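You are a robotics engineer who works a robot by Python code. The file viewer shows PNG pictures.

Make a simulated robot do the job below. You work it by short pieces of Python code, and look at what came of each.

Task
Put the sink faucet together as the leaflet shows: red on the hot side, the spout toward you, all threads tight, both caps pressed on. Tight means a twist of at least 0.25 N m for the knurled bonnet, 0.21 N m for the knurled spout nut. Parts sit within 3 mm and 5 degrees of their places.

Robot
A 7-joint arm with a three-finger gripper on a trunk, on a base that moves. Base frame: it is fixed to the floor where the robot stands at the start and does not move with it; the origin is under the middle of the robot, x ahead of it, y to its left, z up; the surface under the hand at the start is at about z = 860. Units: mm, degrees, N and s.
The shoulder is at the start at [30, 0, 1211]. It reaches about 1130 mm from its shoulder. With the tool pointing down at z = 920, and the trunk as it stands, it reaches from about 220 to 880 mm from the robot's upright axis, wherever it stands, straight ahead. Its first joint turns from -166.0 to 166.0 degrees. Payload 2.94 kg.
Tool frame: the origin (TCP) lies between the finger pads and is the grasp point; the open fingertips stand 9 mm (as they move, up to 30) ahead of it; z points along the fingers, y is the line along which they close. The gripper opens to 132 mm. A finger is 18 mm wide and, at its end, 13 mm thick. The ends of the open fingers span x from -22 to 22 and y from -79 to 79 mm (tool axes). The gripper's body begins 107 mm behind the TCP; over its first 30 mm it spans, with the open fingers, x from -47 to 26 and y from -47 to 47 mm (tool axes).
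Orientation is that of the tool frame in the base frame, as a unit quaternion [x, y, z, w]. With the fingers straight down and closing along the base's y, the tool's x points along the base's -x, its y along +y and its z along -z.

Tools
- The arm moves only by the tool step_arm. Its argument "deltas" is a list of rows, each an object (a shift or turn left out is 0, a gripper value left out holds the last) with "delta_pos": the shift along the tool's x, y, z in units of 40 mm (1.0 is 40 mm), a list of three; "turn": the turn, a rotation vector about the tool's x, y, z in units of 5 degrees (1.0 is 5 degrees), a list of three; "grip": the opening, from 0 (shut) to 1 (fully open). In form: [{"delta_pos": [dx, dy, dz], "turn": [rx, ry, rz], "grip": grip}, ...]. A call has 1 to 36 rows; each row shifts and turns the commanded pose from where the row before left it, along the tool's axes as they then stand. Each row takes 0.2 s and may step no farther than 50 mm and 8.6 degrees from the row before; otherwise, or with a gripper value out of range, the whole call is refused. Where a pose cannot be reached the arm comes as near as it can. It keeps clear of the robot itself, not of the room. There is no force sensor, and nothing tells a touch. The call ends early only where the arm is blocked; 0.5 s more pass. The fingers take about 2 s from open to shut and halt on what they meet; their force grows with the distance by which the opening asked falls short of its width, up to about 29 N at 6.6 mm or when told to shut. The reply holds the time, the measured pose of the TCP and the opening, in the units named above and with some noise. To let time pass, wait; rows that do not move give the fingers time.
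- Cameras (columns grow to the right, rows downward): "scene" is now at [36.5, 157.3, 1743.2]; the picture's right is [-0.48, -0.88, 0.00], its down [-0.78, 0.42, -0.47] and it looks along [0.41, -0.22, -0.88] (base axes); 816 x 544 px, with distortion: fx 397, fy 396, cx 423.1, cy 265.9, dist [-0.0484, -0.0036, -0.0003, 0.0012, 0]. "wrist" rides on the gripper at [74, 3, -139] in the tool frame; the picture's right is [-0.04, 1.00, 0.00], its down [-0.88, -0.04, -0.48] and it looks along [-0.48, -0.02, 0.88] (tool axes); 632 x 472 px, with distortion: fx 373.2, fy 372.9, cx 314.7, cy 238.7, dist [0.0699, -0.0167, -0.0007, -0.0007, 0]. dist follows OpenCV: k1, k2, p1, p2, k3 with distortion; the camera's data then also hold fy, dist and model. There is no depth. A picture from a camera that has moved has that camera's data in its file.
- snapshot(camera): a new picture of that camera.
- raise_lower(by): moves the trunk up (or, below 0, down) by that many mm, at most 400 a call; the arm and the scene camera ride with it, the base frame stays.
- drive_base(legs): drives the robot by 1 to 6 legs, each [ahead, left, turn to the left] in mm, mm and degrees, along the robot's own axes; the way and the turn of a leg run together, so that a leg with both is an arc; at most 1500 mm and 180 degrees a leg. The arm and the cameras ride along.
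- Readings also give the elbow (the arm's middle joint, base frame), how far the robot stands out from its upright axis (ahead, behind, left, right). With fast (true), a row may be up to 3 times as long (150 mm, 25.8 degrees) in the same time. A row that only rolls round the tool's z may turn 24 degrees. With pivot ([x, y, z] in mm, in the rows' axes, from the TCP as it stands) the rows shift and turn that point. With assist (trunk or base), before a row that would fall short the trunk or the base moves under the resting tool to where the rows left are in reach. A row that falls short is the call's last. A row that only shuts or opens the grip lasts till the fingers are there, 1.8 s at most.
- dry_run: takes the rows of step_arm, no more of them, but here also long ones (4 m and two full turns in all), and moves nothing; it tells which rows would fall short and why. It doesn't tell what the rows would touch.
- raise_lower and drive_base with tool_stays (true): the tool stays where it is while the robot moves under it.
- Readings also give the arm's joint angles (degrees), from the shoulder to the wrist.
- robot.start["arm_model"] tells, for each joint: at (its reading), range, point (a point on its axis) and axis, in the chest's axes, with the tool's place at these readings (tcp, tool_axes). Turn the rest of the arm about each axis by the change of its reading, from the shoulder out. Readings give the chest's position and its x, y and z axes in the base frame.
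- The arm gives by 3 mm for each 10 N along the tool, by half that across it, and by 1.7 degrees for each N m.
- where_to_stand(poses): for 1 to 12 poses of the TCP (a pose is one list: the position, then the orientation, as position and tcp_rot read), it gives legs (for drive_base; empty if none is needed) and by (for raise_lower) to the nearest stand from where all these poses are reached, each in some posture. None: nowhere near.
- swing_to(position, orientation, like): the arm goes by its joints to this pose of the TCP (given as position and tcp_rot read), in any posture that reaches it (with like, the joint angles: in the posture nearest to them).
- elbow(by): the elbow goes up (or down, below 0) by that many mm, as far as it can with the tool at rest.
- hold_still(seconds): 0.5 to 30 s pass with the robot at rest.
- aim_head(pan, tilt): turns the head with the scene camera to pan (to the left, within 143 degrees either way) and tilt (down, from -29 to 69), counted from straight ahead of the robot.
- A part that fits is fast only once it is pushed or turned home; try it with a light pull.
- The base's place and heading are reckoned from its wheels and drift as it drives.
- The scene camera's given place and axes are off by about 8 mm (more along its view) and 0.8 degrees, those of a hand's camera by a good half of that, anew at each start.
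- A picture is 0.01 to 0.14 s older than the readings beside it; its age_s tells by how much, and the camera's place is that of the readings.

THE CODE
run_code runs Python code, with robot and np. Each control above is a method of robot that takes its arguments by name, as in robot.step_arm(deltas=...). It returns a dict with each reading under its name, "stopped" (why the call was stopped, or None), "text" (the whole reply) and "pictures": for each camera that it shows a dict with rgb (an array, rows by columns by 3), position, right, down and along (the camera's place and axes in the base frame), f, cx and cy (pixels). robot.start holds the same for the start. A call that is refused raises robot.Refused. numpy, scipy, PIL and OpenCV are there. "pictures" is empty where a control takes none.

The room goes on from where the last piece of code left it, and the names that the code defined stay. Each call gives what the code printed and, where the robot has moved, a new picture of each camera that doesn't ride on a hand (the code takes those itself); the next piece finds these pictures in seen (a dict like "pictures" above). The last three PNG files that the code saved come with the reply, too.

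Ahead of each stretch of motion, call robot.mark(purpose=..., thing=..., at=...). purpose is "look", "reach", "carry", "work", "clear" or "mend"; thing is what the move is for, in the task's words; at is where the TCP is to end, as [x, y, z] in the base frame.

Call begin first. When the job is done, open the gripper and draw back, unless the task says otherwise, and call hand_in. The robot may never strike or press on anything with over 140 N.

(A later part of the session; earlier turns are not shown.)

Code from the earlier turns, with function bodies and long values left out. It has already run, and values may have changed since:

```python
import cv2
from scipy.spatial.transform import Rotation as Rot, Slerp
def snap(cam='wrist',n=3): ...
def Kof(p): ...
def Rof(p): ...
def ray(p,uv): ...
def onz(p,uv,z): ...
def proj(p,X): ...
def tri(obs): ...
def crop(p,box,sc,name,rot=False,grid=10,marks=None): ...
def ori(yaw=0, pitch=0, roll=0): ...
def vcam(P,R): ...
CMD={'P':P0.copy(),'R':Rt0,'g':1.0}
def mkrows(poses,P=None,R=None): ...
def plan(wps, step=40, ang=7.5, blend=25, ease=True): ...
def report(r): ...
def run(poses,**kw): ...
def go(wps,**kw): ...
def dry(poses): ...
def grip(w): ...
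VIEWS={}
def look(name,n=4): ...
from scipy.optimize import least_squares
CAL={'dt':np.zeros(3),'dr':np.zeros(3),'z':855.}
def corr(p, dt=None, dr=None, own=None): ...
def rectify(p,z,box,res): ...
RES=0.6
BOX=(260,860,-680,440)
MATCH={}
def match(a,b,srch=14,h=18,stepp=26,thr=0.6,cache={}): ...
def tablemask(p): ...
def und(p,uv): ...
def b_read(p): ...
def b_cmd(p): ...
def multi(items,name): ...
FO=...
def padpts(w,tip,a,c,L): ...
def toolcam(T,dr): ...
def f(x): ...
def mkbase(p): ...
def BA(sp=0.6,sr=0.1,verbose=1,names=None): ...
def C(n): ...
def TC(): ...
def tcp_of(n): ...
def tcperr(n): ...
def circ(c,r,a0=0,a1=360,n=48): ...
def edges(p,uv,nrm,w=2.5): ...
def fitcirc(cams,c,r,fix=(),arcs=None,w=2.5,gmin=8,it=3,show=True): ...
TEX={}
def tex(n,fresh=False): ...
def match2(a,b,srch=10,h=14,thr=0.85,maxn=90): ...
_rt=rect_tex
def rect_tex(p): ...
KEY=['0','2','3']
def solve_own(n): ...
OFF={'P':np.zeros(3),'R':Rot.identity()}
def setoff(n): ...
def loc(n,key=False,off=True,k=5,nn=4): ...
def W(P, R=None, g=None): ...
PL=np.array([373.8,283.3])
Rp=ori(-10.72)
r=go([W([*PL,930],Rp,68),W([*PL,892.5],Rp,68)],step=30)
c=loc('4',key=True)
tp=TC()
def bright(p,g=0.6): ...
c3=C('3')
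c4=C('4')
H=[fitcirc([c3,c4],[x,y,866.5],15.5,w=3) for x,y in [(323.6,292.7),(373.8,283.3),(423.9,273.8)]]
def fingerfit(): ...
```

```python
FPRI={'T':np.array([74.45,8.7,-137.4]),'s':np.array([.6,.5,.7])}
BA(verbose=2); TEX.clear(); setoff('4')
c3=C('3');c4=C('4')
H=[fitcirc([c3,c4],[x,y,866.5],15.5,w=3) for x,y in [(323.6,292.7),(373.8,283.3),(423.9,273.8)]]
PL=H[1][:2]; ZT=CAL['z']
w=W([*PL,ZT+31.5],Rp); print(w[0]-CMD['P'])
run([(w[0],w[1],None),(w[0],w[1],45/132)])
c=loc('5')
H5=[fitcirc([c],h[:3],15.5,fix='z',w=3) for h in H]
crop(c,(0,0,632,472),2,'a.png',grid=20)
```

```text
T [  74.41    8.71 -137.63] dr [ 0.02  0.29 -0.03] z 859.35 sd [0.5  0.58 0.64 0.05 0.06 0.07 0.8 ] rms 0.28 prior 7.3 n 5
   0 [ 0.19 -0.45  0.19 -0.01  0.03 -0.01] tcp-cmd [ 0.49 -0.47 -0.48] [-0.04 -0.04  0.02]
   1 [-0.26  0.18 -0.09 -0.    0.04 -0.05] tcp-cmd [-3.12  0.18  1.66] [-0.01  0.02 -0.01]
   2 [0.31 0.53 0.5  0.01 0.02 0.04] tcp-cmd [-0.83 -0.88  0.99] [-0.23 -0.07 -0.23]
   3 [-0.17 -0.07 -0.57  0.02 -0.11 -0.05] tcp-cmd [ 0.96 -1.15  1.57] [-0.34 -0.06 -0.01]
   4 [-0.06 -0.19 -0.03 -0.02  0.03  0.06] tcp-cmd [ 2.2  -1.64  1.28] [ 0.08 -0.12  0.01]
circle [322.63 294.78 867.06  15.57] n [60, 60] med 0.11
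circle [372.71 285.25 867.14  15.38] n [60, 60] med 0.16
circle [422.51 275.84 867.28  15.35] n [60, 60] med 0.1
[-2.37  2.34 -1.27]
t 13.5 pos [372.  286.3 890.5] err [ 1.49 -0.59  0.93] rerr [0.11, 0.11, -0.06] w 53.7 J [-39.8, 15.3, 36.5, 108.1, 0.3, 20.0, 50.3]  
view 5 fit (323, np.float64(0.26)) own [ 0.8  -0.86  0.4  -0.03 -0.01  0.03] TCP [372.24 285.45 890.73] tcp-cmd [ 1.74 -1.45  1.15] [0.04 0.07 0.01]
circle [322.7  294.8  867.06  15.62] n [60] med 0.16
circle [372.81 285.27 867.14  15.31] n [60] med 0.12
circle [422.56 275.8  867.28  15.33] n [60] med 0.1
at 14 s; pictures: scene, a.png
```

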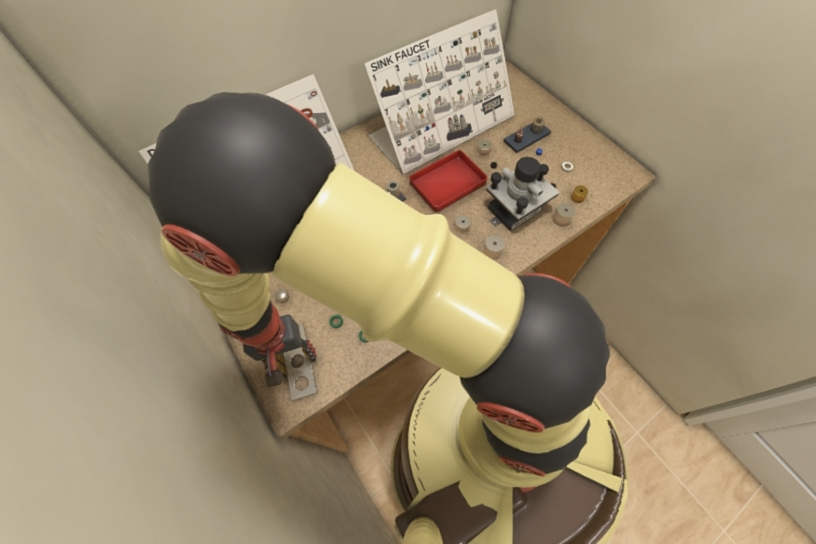

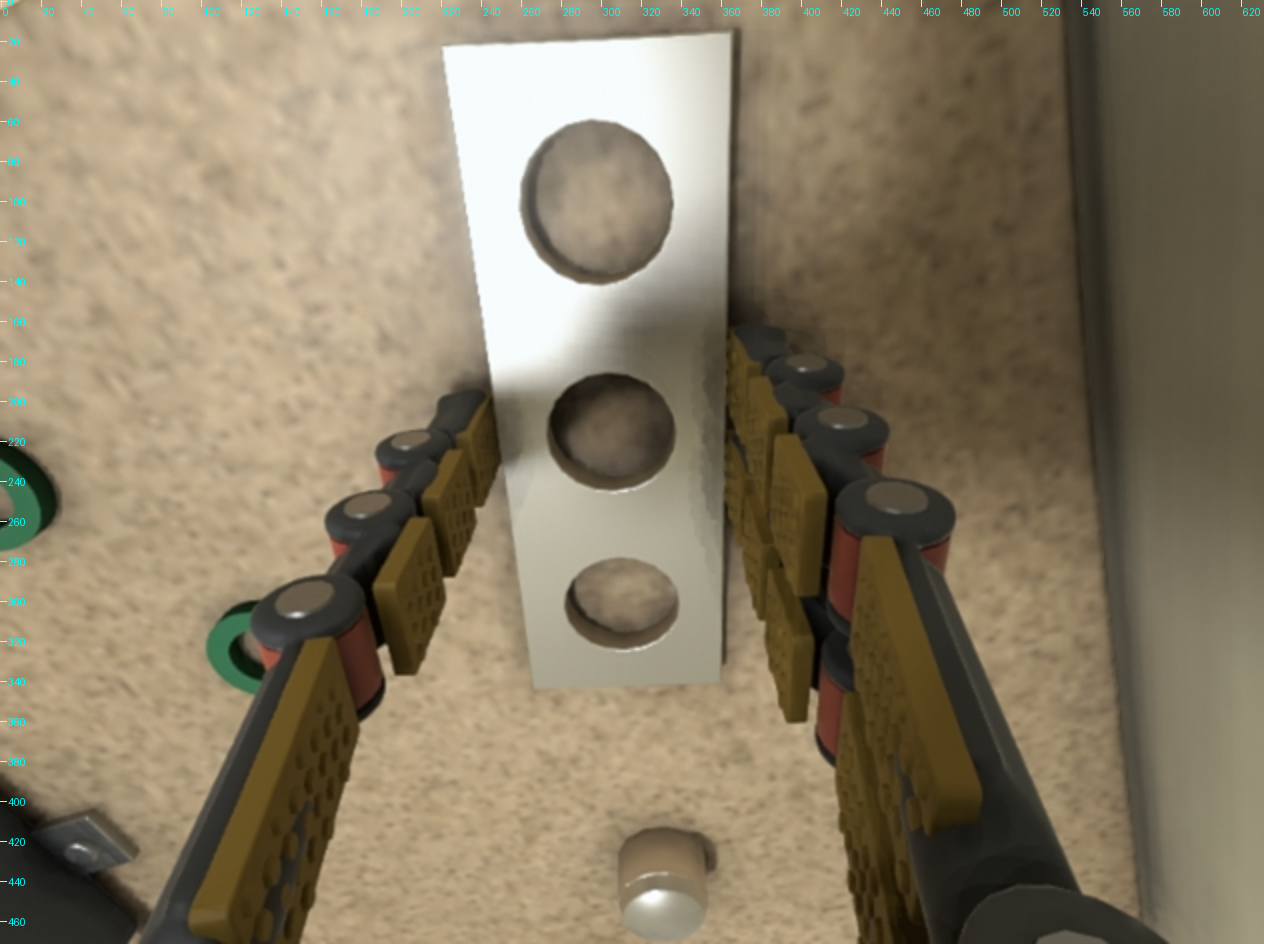

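```python
def intool(n,X): P,R=tcp_of(n); return R.inv().apply(np.array(X)-P)
HT=np.array([intool('5',h[:3]) for h in H5]); print(HT)
def body(ns=('0','2')):
    cs=[C(n) for n in ns]; sh=np.array([-1.2,1.7,-.3]) if 'BODY' not in globals() else None
    o=[]
    for k,(x,r) in enumerate([((499,-76.7,933.4),10.3),((487.3,24.5,933.5),10.3),((493.3,-26,1000.6),4.4)]):
        o.append(fitcirc(cs,np.array(x)+sh if sh is not None else BODY[k][:3],r,w=1.8))
    return np.array(o)
BODY=body()
MID=(BODY[0,:2]+BODY[1,:2])/2; AX=np.degrees(np.arctan2(*(BODY[1]-BODY[0])[[1,0]])); print(MID,AX)
Rpl=ori(AX-180)
robot.mark(purpose='carry',thing='deck plate',at=[*MID,938])
wp=[W([374,280,935]),W([425,150,1046],ori(-40)),W([*MID,1046],Rpl)]
pl=plan(wp,blend=40); dry(pl); run(pl)
c=loc('6',key=True)
crop(c,(0,0,632,472),2.4,'a.png',grid=20)
```

```text
[[ 50.34   0.01  23.83]
 [ -0.66  -0.03  23.58]
 [-51.31  -0.09  23.29]]
circle [497.83 -74.96 933.13  10.26] n [60, 58] med 0.05
circle [486.26  26.27 933.19  10.3 ] n [60, 60] med 0.05
circle [ 492.25  -24.23 1000.39    4.42] n [54, 42] med 0.1
[492.04 -24.35] 96.51723673368518
every row is in reach
t 16.6 pos [ 489.3  -23.6 1046.5] err [-1.01 -0.7   1.65] rerr [-0.03, -0.18, -0.02] w 53.7 J [3.0, 2.9, 27.4, 110.3, 0.0, 39.0, 80.6]  
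view 6 fit (169, np.float64(0.34)) own [ 0.3  -0.63 -1.03 -0.05  0.03 -0.09] TCP [ 489.6   -24.27 1045.45] tcp-cmd [-0.71 -1.37  0.6 ] [-0.05 -0.11 -0.07]
at 17 s; pictures: scene, a.png
```

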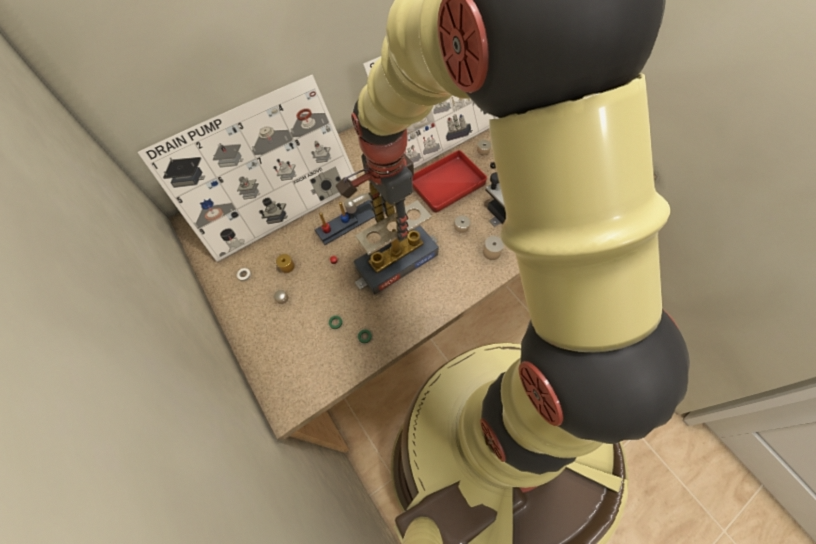

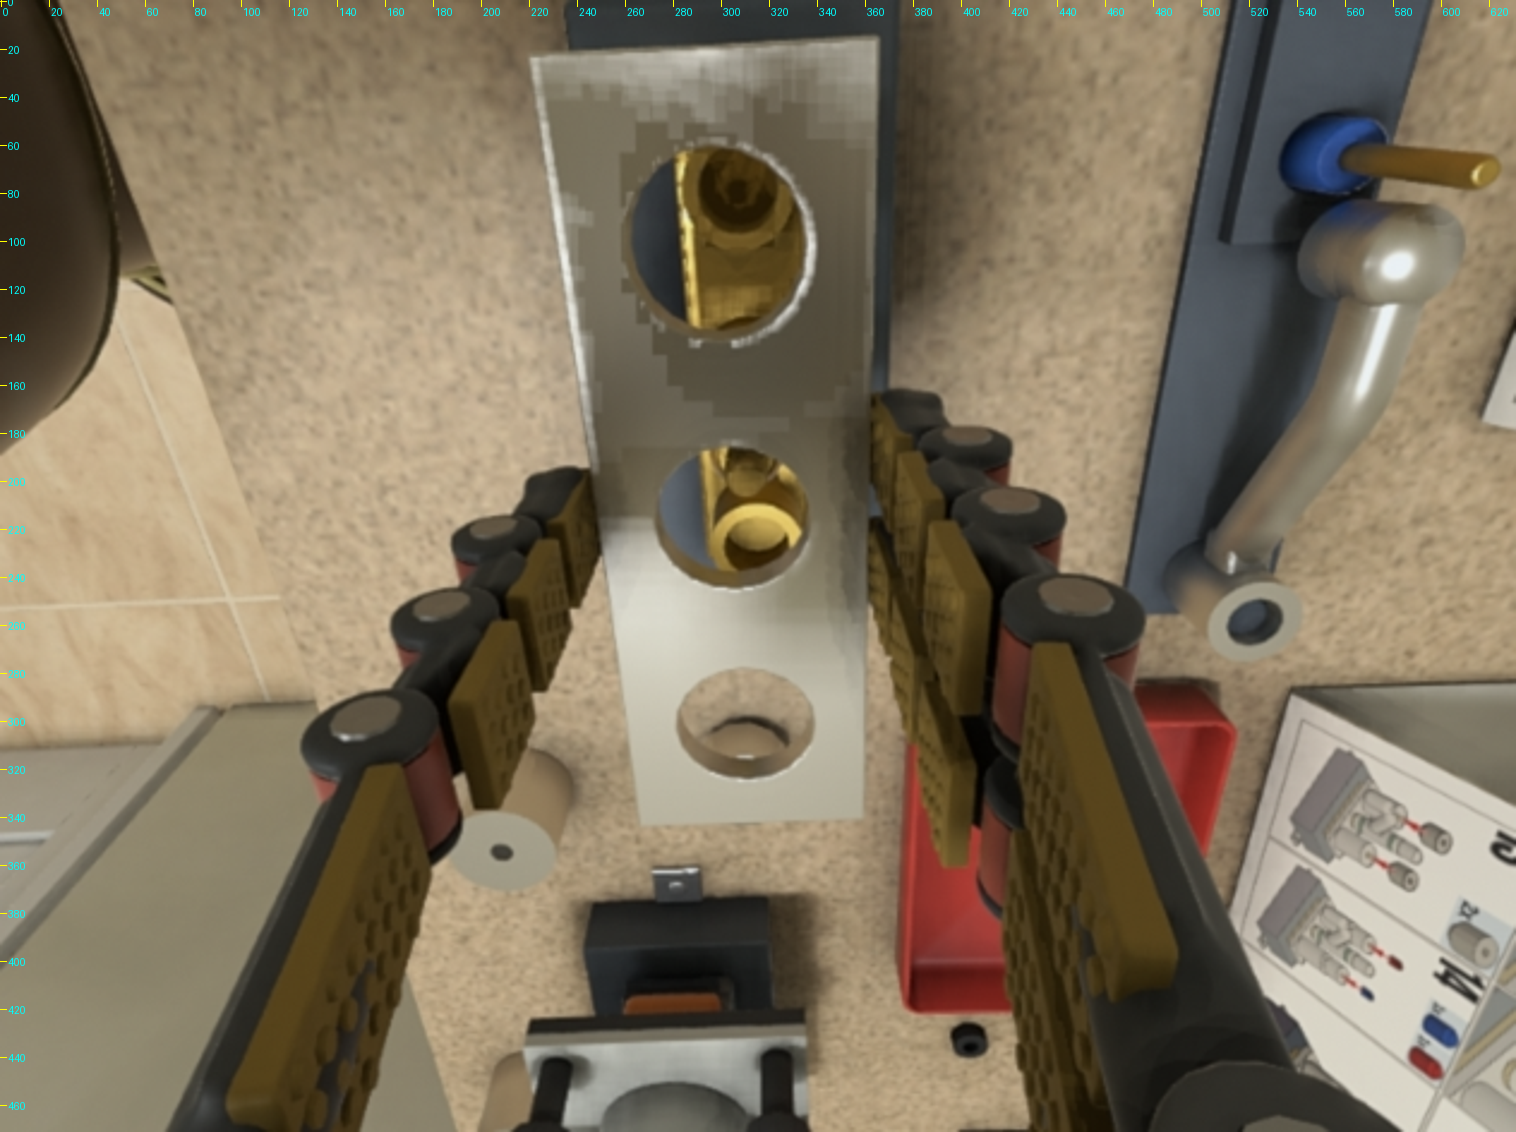

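```python
BA(verbose=2); TEX.clear(); setoff('6')
BODY=body(); MID=(BODY[0,:2]+BODY[1,:2])/2; AX=np.degrees(np.arctan2(*(BODY[1]-BODY[0])[[1,0]])); print(MID,AX)
c5=C('5');H5=[fitcirc([c5],h[:3],15.5,fix='z',w=3,show=False) for h in H5]
HT=np.array([intool('5',h[:3]) for h in H5]); print(HT)
ho_=HT.mean(0)
def place_pose(X,R,off): return np.array(X,float)-R.apply(off)
Rpl=ori(AX-180)
Pp=place_pose([*MID,BODY[0,2]+8+4],Rpl,ho_); print(Pp)
go([W([Pp[0],Pp[1],1030],Rpl),W(Pp,Rpl)],step=25)
c=loc('7',key=True)
P,R=tcp_of('7'); HW=P+R.apply(HT); print(HW,BODY)
mk=np.concatenate([circ(BODY[0],14.55),circ(BODY[1],14.55)]+[circ(h,15.4) for h in HW])
crop(c,(200,0,400,350),4,'a.png',grid=20,marks=proj(c,mk))
```

```text
T [  74.38    8.92 -137.55] dr [ 0.04  0.27 -0.  ] z 859.08 sd [0.37 0.48 0.59 0.04 0.05 0.06 0.75] rms 0.35 prior 14.0 n 7
   0 [ 0.01 -0.4   0.34 -0.    0.   -0.02] tcp-cmd [ 0.37 -0.41 -0.3 ] [-0.04 -0.06  0.02]
   1 [-0.19  0.14  0.03  0.    0.02 -0.07] tcp-cmd [-3.03  0.09  1.82] [-0.    0.   -0.03]
   2 [0.28 0.64 0.57 0.02 0.01 0.04] tcp-cmd [-0.83 -0.74  1.06] [-0.22 -0.08 -0.22]
   3 [-0.49  0.22 -0.46  0.03 -0.1  -0.02] tcp-cmd [ 0.61 -0.79  1.65] [-0.32 -0.04  0.02]
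   4 [-0.33  0.11 -0.02 -0.    0.05  0.09] tcp-cmd [ 1.89 -1.27  1.26] [ 0.1  -0.1   0.03]
   5 [ 0.53 -0.55  0.42 -0.02  0.02  0.05] tcp-cmd [ 1.42 -1.07  1.13] [0.06 0.09 0.04]
   6 [ 0.19 -0.16 -0.86 -0.01  0.01 -0.09] tcp-cmd [-0.76 -0.81  0.72] [-0.01 -0.13 -0.07]
circle [498.11 -74.58 932.98  10.27] n [60, 58] med 0.05
circle [486.46  26.71 933.07  10.31] n [60, 60] med 0.05
circle [ 492.44  -23.83 1000.31    4.42] n [53, 41] med 0.12
[492.28 -23.94] 96.56194173476466
[[ 50.24   0.25  23.83]
 [ -0.74   0.24  23.56]
 [-51.37   0.21  23.25]]
[491.98 -23.35 968.53]
t 18.0 pos [493.1 -23.9 968.3] err [ 0.36 -1.37  0.5 ] rerr [-0.08, -0.38, -0.14] w 53.7 J [3.0, 9.1, 32.0, 108.7, -0.1, 29.8, 80.7]  
view 7 fit (251, np.float64(0.32)) own [-0.15  0.26 -0.42 -0.   -0.01  0.03] TCP [492.39 -23.56 968.63] tcp-cmd [-0.35 -1.02  0.83] [-0.08 -0.32 -0.15]
[[487.04  26.36 944.72]
 [492.78 -24.3  945.07]
 [498.47 -74.6  945.47]] [[ 498.11  -74.58  932.98   10.27]
 [ 486.46   26.71  933.07   10.31]
 [ 492.44  -23.83 1000.31    4.42]]
at 18 s; pictures: scene, a.png
```

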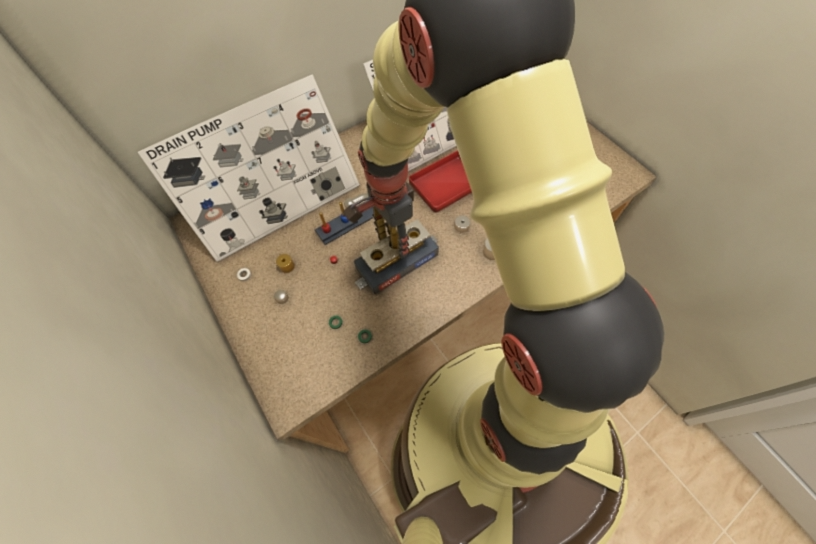

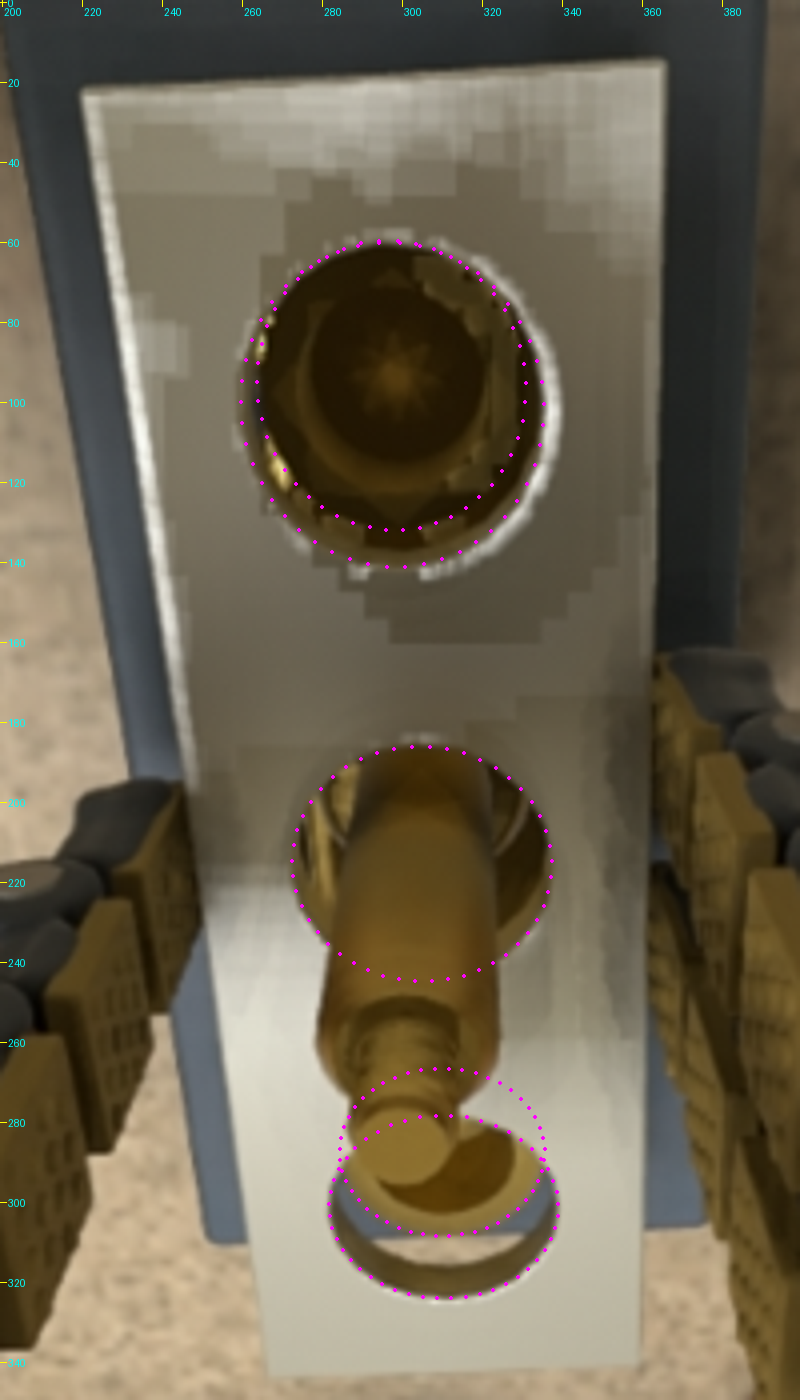

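```python
Pp=place_pose([*MID,914.2],Rpl,ho_)
go([W([Pp[0],Pp[1],965],Rpl),W(Pp,Rpl)],step=10,blend=1)
c=loc('8')
P,R=tcp_of('8'); HW=P+R.apply(HT); print(HW)
mk=np.concatenate([circ(BODY[0],14.55),circ(BODY[1],14.55)]+[circ(h,15.4) for h in HW])
crop(c,(200,0,400,350),4,'a.png',grid=20,marks=proj(c,mk))
c2,c6=C('2'),C('6')
print('blue tip',tri([(c2,(385,332.5)),(c6,(619,70.8))]))
print('hub',tri([(c2,(238.8,328)),(c6,(523,258.5))]))
print('outlet',tri([(c2,(359,322)),(c6,(586,106))]))
```

```text
t 19.3 pos [491.7 -23.4 940.1] err [-0.63 -1.08  3.18] rerr [-0.09, -0.16, -0.23] w 53.7 J [3.0, 11.9, 33.6, 107.4, 0.3, 27.1, 80.3]  
view 8 fit (339, np.float64(0.33)) own [-0.9   0.02 -0.2   0.05  0.05  0.01] TCP [491.77 -23.26 940.49] tcp-cmd [-0.56 -0.94  3.57] [ 0.03 -0.11 -0.24]
[[486.27  26.74 916.78]
 [492.   -23.92 916.92]
 [497.68 -74.23 917.12]]
blue tip (array([662.15,  40.86, 944.95]), [array([ 0.1, -0.1]), array([0.1, 0.2])])
hub (array([ 679.69, -107.67,  903.76]), [array([ 0., -0.]), array([0., 0.])])
outlet (array([668.03,  18.9 , 921.71]), [array([ 0. , -0.1]), array([0.1, 0.1])])
at 19 s; pictures: scene, a.png
```

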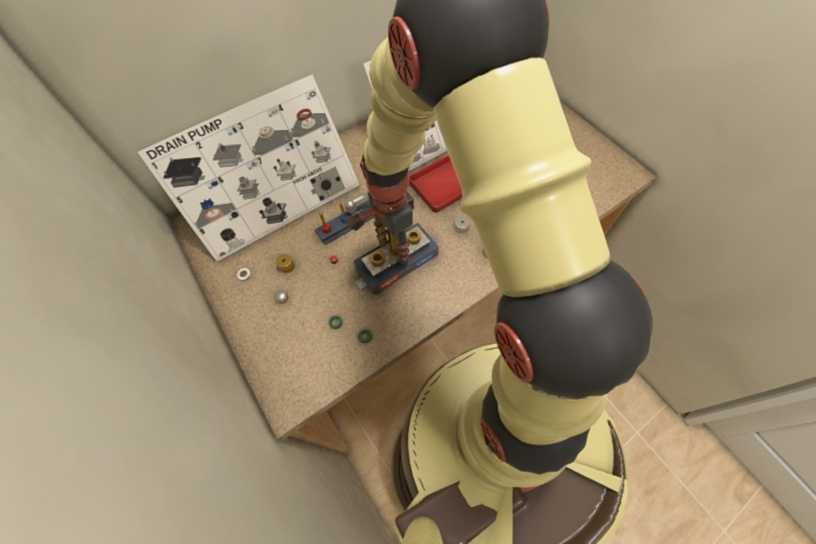

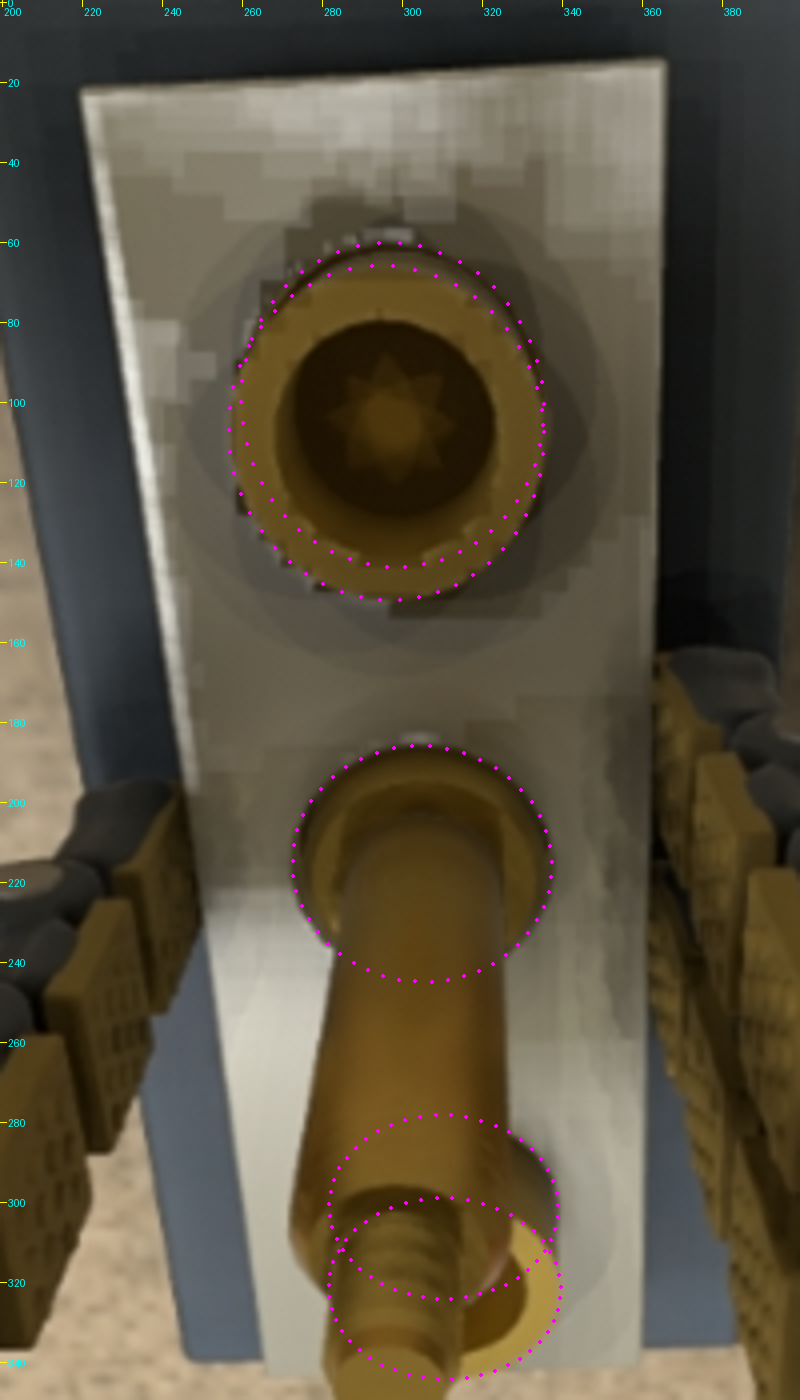

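```python
c0,c2=C('0'),C('2')
print(fitcirc([c0,c2],[*BODY[0,:2],908.5],14.55,fix='xyr',arcs=[[(130,220)],[(120,210)]],w=2))
print(fitcirc([c0,c2],[*BODY[1,:2],908.5],14.55,fix='xyr',arcs=[[(170,270)],[(150,250)]],w=2))
setoff('7')
robot.mark(purpose='clear',thing='deck plate',at=[487,25,1005])
w=W([Pp[0],Pp[1],940.3],Rpl); run([(w[0],w[1],64/132),(w[0],w[1],None),(w[0],w[1],None)])
robot.mark(purpose='reach',thing='red cartridge',at=[656,92,920])
go([W([Pp[0],Pp[1],975]),W([486,35,1010],Rpl),W([645,88,1000],ori(-68),40)],blend=25)
c=loc('9',key=True)
crop(c,(0,0,632,472),2.4,'a.png',grid=20)
```

```text
circle [498.11 -74.58 910.36  14.55] n [14, 15] med 0.11
[498.11 -74.58 910.36  14.55]
circle [486.46  26.71 910.32  14.55] n [16, 16] med 0.06
[486.46  26.71 910.32  14.55]
t 20.3 pos [491.6 -23.1 940.6] err [-0.73 -0.78  1.13] rerr [-0.1, 0.0, -0.06] w 64.6 J [3.0, 11.8, 33.6, 107.5, 0.2, 27.2, 80.1]  
t 22.4 pos [ 644.5   87.4 1001.5] err [-0.85 -1.62  2.33] rerr [-0.15, -0.0, -0.13] w 40.4 J [-8.0, 25.1, 23.6, 85.7, 0.1, 45.7, 75.9]  
view 9 fit (397, np.float64(0.31)) own [-0.61 -0.7  -0.63  0.03  0.03  0.05] TCP [ 643.8    87.17 1001.27] tcp-cmd [-1.55 -1.85  2.1 ] [-0.1   0.05 -0.05]
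at 22 s; pictures: scene, a.png
```

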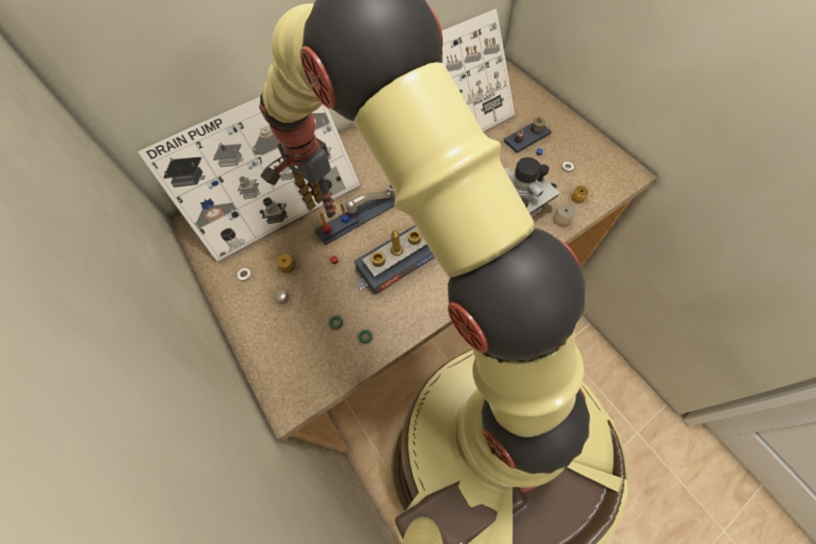

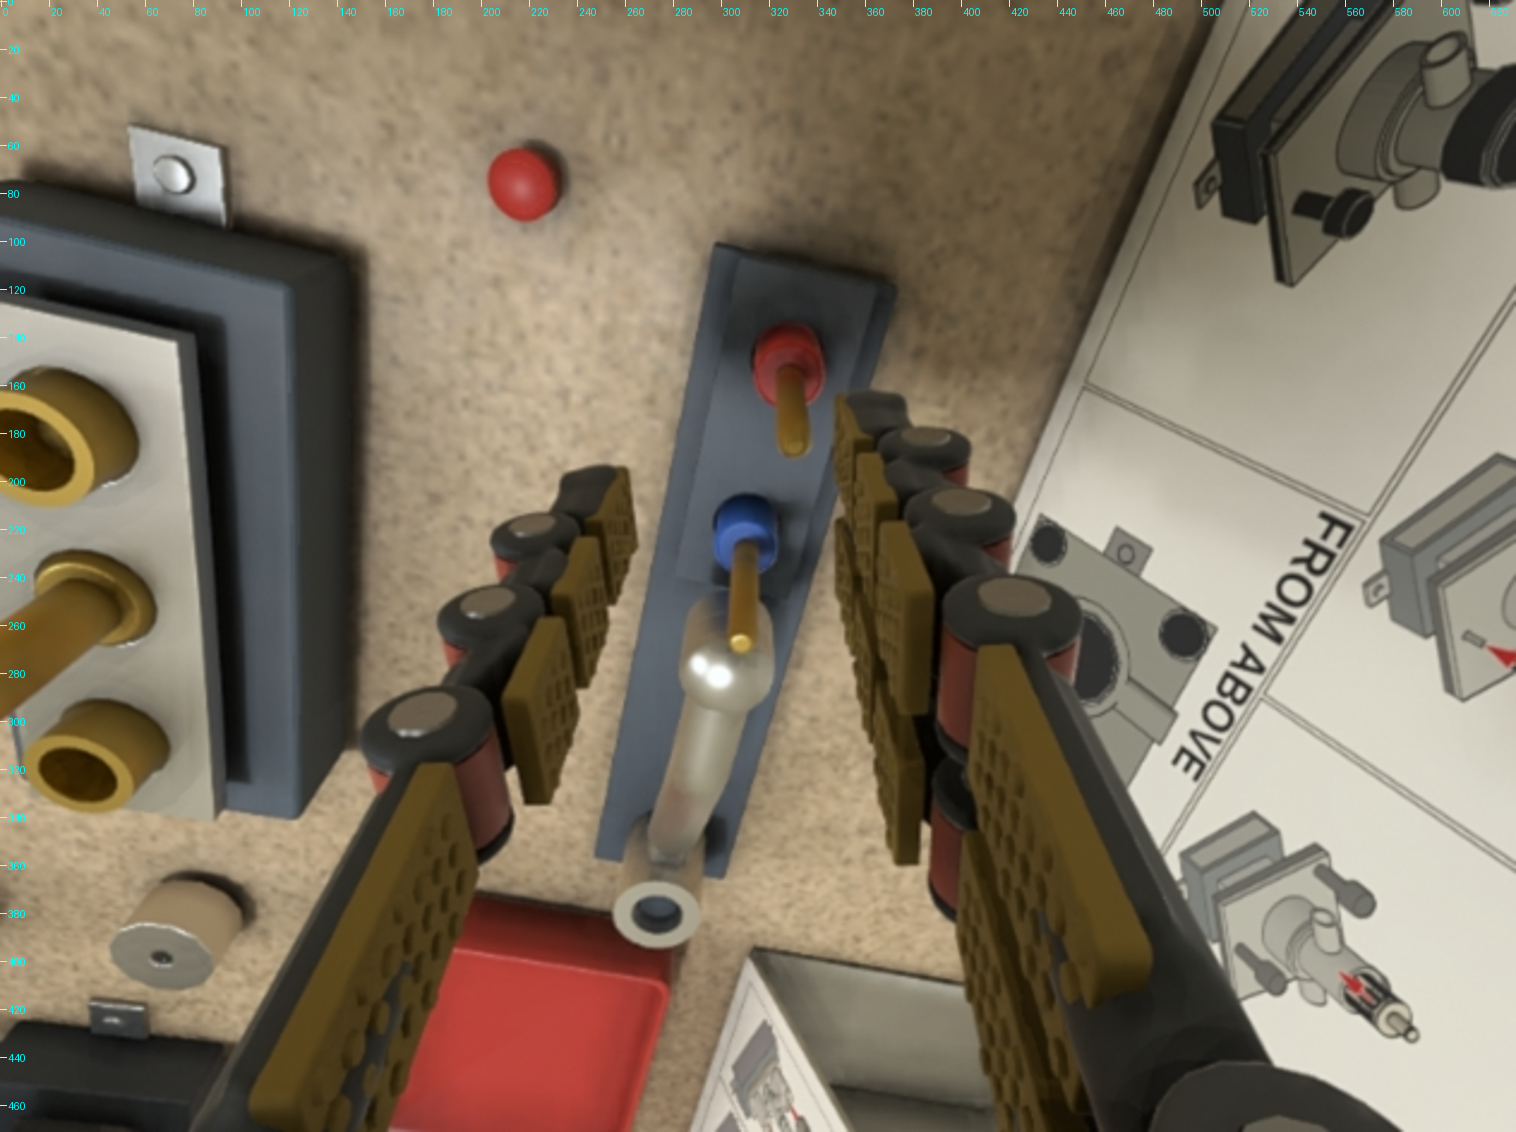

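```python
c9,c6,c2,c0,c8=C('9'),C('6'),C('2'),C('0'),C('8')
multi([(bright(c9),(275,125,355,305),7),(bright(c6),(505,35,632,135),7)],'a.png')
print(tri([(c2,(385,332.5)),(c6,(619,70.8)),(c9,(308.3,267))]))
X=tri([(c2,(376,295.5)),(c6,(563,66)),(c9,(310,228))]); print(X)
bt=fitcirc([c2,c6,c9],X[0],9.3,arcs=[[(30,330)],[(40,320)],[(-50,230)]],w=2,gmin=4)
print('bore floor',fitcirc([c2],[*BODY[0,:2],916],10.3,fix='xyr',arcs=[[(-80,10)]],w=3),fitcirc([c2],[*BODY[1,:2],916],10.3,fix='xyr',arcs=[[(-10,70)]],w=3))
mk=np.concatenate([circ([*BODY[i,:2],z],10.3) for i in (0,1) for z in (915,)])
crop(c2,(190,90,400,215),7,'b.png',marks=proj(c2,mk))
```

```text
(array([660.82,  40.84, 946.4 ]), [array([ 0.3, -0.1]), array([-0.4,  0.3]), array([0.2, 0.3])])
(array([661.07,  40.03, 891.64]), [array([0.1, 0.5]), array([-1.3, -0.1]), array([0.3, 0.2])])
circle [661.03  40.15 892.97   9.47] n [42, 36, 44] med 0.25
circle [498.11 -74.58 916.04  10.3 ] n [15] med 0.04
circle [486.46  26.71 915.57  10.3 ] n [13] med 0.09
bore floor [498.11 -74.58 916.04  10.3 ] [486.46  26.71 915.57  10.3 ]
at 22 s; pictures: a.png, b.png
```

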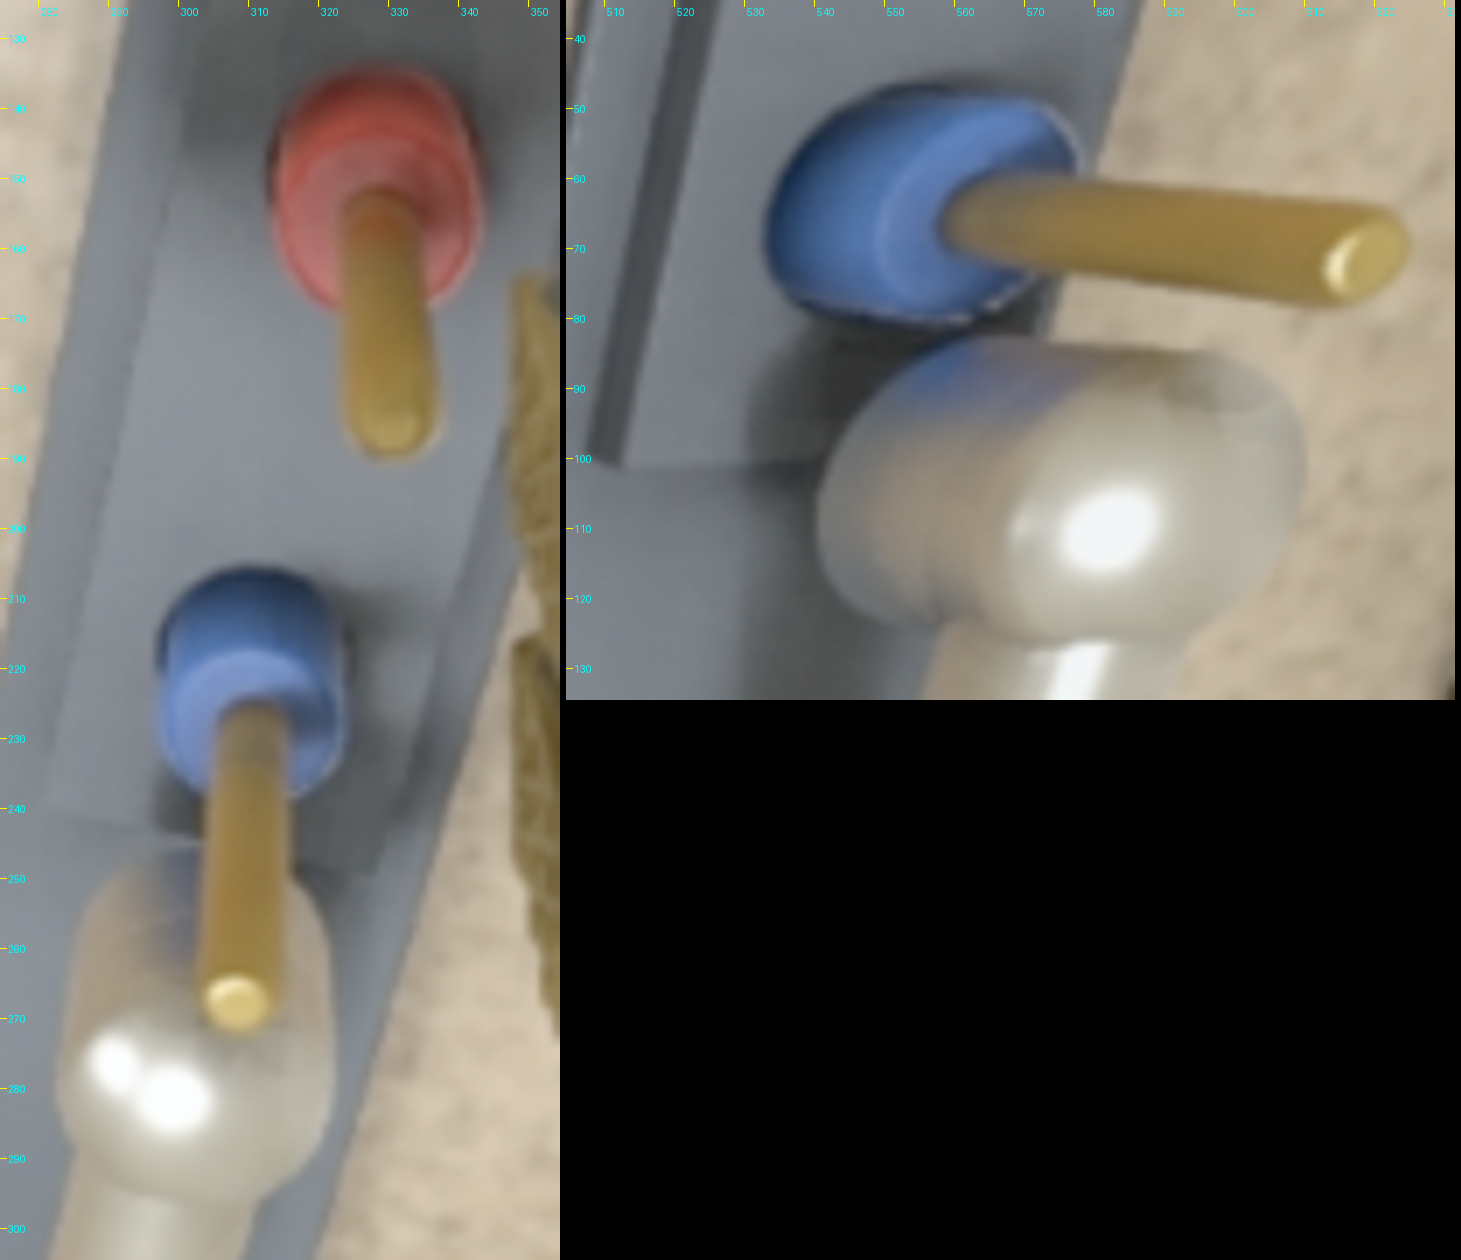

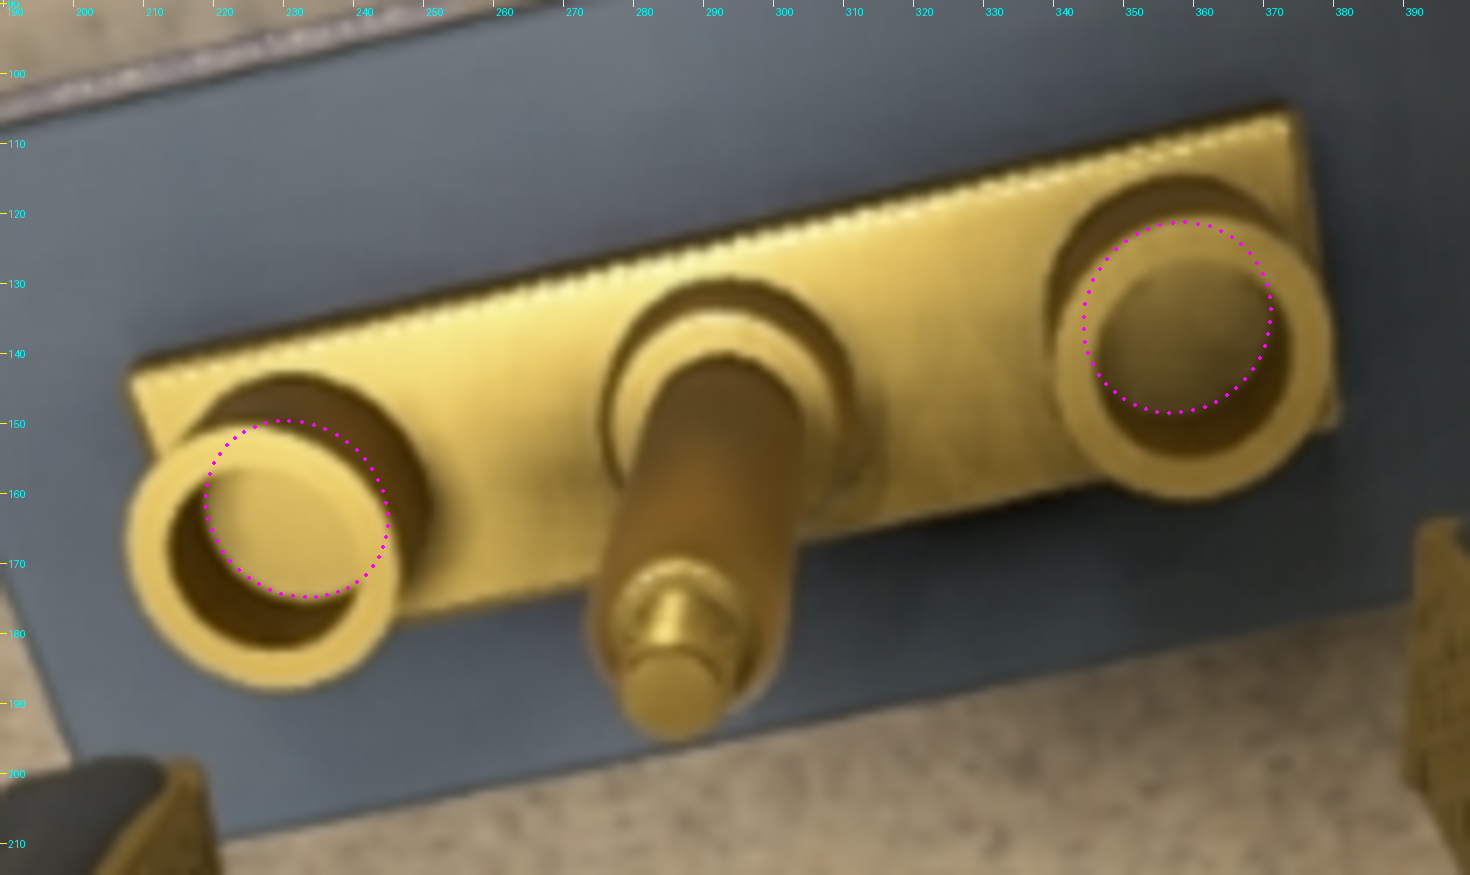

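```python
print('holder',tri([(c2,(221,286.3)),(c6,(469.5,254.5)),(c9,(248.3,356.3))]))
print('rack',tri([(c2,(349.3,275)),(c6,(512,101)),(c9,(280.5,240))]))
rt_=fitcirc([c9],onz(c9,(328,157),892.5),9.4,fix='z',arcs=[[(-50,230)]],w=2,gmin=3)
bt9=fitcirc([c9],onz(c9,(310,228),892.5),9.4,fix='z',arcs=[[(-50,230)]],w=2,gmin=3)
print(onz(c9,(330.2,185),946.4),onz(c9,(308.3,267.5),946.4))
# outlet as a vertical cylinder: silhouette rays
def cylfit(obs,x0):
    def f(x):
        o=[]
        for p,uv in obs:
            d=ray(p,uv)[:2]; d/=np.linalg.norm(d); v=x[:2]-p['position'][:2]; o.append(abs(d[0]*v[1]-d[1]*v[0])-x[2])
        return o
    s=least_squares(f,x0); return s.x,s.fun
print('outlet',cylfit([(c2,(344,310)),(c2,(369.5,312)),(c6,(580,83.5)),(c6,(566,125)),(c9,(284.5,262)),(c9,(321.3,265))],[665,19,12.5]))
print('stem',cylfit([(c2,(376.5,310)),(c2,(384,310)),(c6,(590,61.3)),(c6,(590,75.5)),(c9,(303.5,245)),(c9,(315.5,245))],[661,40,3.7]))
ol=cylfit([(c2,(344,310)),(c2,(369.5,312)),(c6,(580,83.5)),(c6,(566,125)),(c9,(284.5,262)),(c9,(321.3,265))],[665,19,12.5])[0]
mk=np.concatenate([circ([*ol[:2],z],ol[2],n=24) for z in (888,924)])
multi([(bright(c9),(275,230,335,305),7,proj(c9,mk)),(bright(c6),(525,70,632,135),7,proj(c6,mk)),(bright(c2),(335,285,380,345),7,proj(c2,mk))],'a.png')
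multi([(bright(c9),(225,185,285,275),10),(bright(c9),(330,150,400,290),10)],'b.png')
```

```text
holder (array([ 653.95, -130.48,  862.84]), [array([0.2, 0.9]), array([-1.1,  0.4]), array([ 0.2, -0.6])])
rack (array([644.05,  13.99, 874.37]), [array([-0.2,  0.3]), array([0.2, 0.2]), array([-0.3, -0.7])])
circle [654.37  96.17 892.5    9.89] n [36] med 0.22
circle [661.2   39.83 892.5    9.57] n [44] med 0.22
[654.63  94.97 946.4 ] [660.75  40.65 946.4 ]
outlet (array([663.39,  18.26,  12.84]), array([ 0.22, -0.79,  0.16, -0.84,  0.77,  0.47]))
stem (array([660.79,  40.75,   3.8 ]), array([-0.39, -0.02, -0.26,  0.15,  0.22,  0.3 ]))
at 22 s; pictures: a.png, b.png
```

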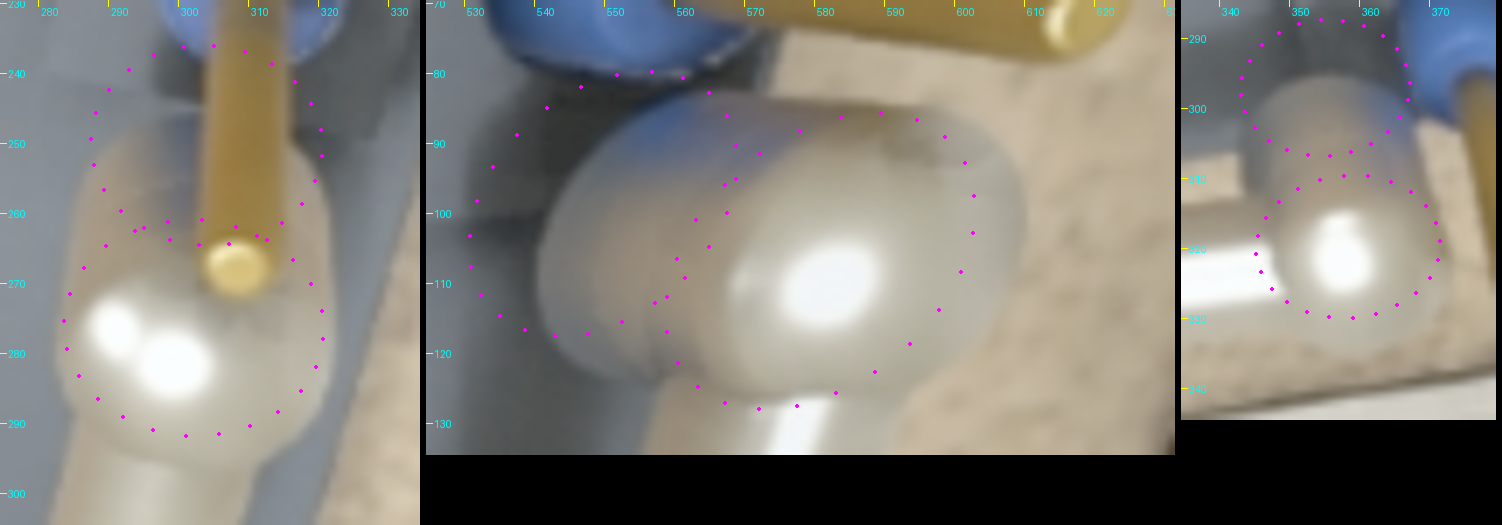

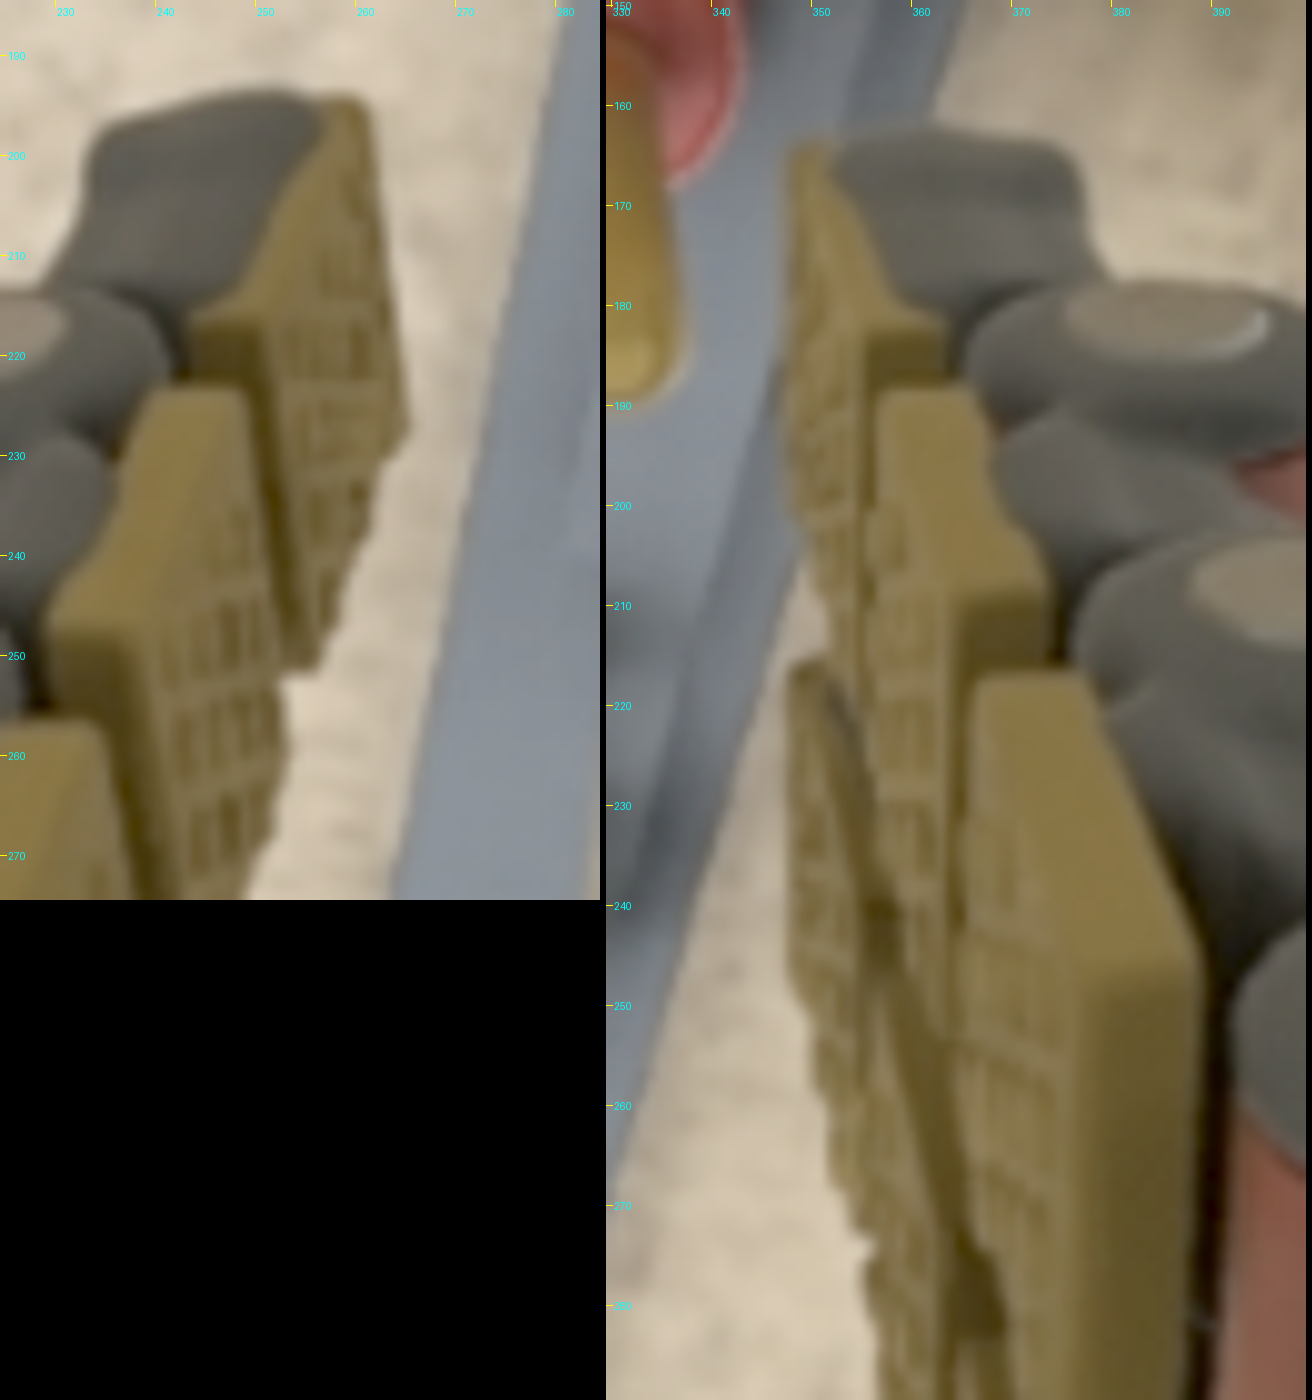

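```python
FO[40.4]=[(261.3,194),(265.7,228.5),(250.5,216),(256.3,252),(347.3,163.6),(347,200),(355.5,181.5),(354.5,222),(347.5,215.5),(347.5,247),(356,239),(355,273.5)]
fx=fingerfit()
ws=np.array(list(FO)); tz=np.r_[9,fx[11:]]
s=least_squares(lambda x: x[0]+np.sqrt(x[1]**2-(ws/2-x[2])**2)-x[1]-tz,[30,57,21]); print(s.x,s.fun); TIPM=s.x
def tip(w): return TIPM[0]+np.sqrt(TIPM[1]**2-(w/2-TIPM[2])**2)-TIPM[1]
print([(w,round(tip(w),1)) for w in (0,7,14,19,27,35,45,54)])
```

```text
[132.1, 80.2, 67.9, 40.4] [  74.39    8.66 -137.1     9.04   13.05   24.05    0.9     1.29    1.51   -0.16    0.06   27.15   28.93   30.5 ] 
sd [0.16 0.06 0.29 0.04 0.05 0.15 0.2  0.12 0.08 0.13 0.23 0.19 0.2  0.21]
[[-0.1  0.1  0.1  0.1 -0.  -1.2 -0.3  0.8 -0.5 -0.1 -0.7  1.1  0.4 -0.4  0.1  0.  -0.3 -0.2 -0.1 -0.3  0.5  0.3  0.1 -0.4]
 [-0.2  0.5 -0.2 -0.7  0.1 -0.6 -0.5  0.1  0.2  0.2  0.6 -0.4 -1.1 -0.2  1.  -0.4  0.4  0.1  0.3 -0.8  0.7  0.5  0.7  0.2]
 [ 0.6  0.5  0.1 -0.5  0.8 -0.2 -0.1  0.8  0.1 -0.1 -0.7 -0.1 -1.4 -0.1  0.5 -0.2  0.1  0.4 -0.1  0.7 -1.6  0.5  0.3 -0.1]
 [-0.   0.4 -0.3 -0.5  0.4 -0.3 -0.3  0.5  0.1  0.2  0.5  0.4  0.   0.2  0.7  0.   0.1 -0.   0.2  0.2 -0.9 -0.5 -0.1 -0.5]]
[30.5  59.11 20.44] [ 0.   -0.    0.01 -0.  ]
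[(0, np.float64(26.9)), (7, np.float64(28.0)), (14, np.float64(29.0)), (19, np.float64(29.5)), (27, np.float64(30.1)), (35, np.float64(30.4)), (45, np.float64(30.5)), (54, np.float64(30.1))]
at 22 s; pictures: none, as the robot has not moved
```

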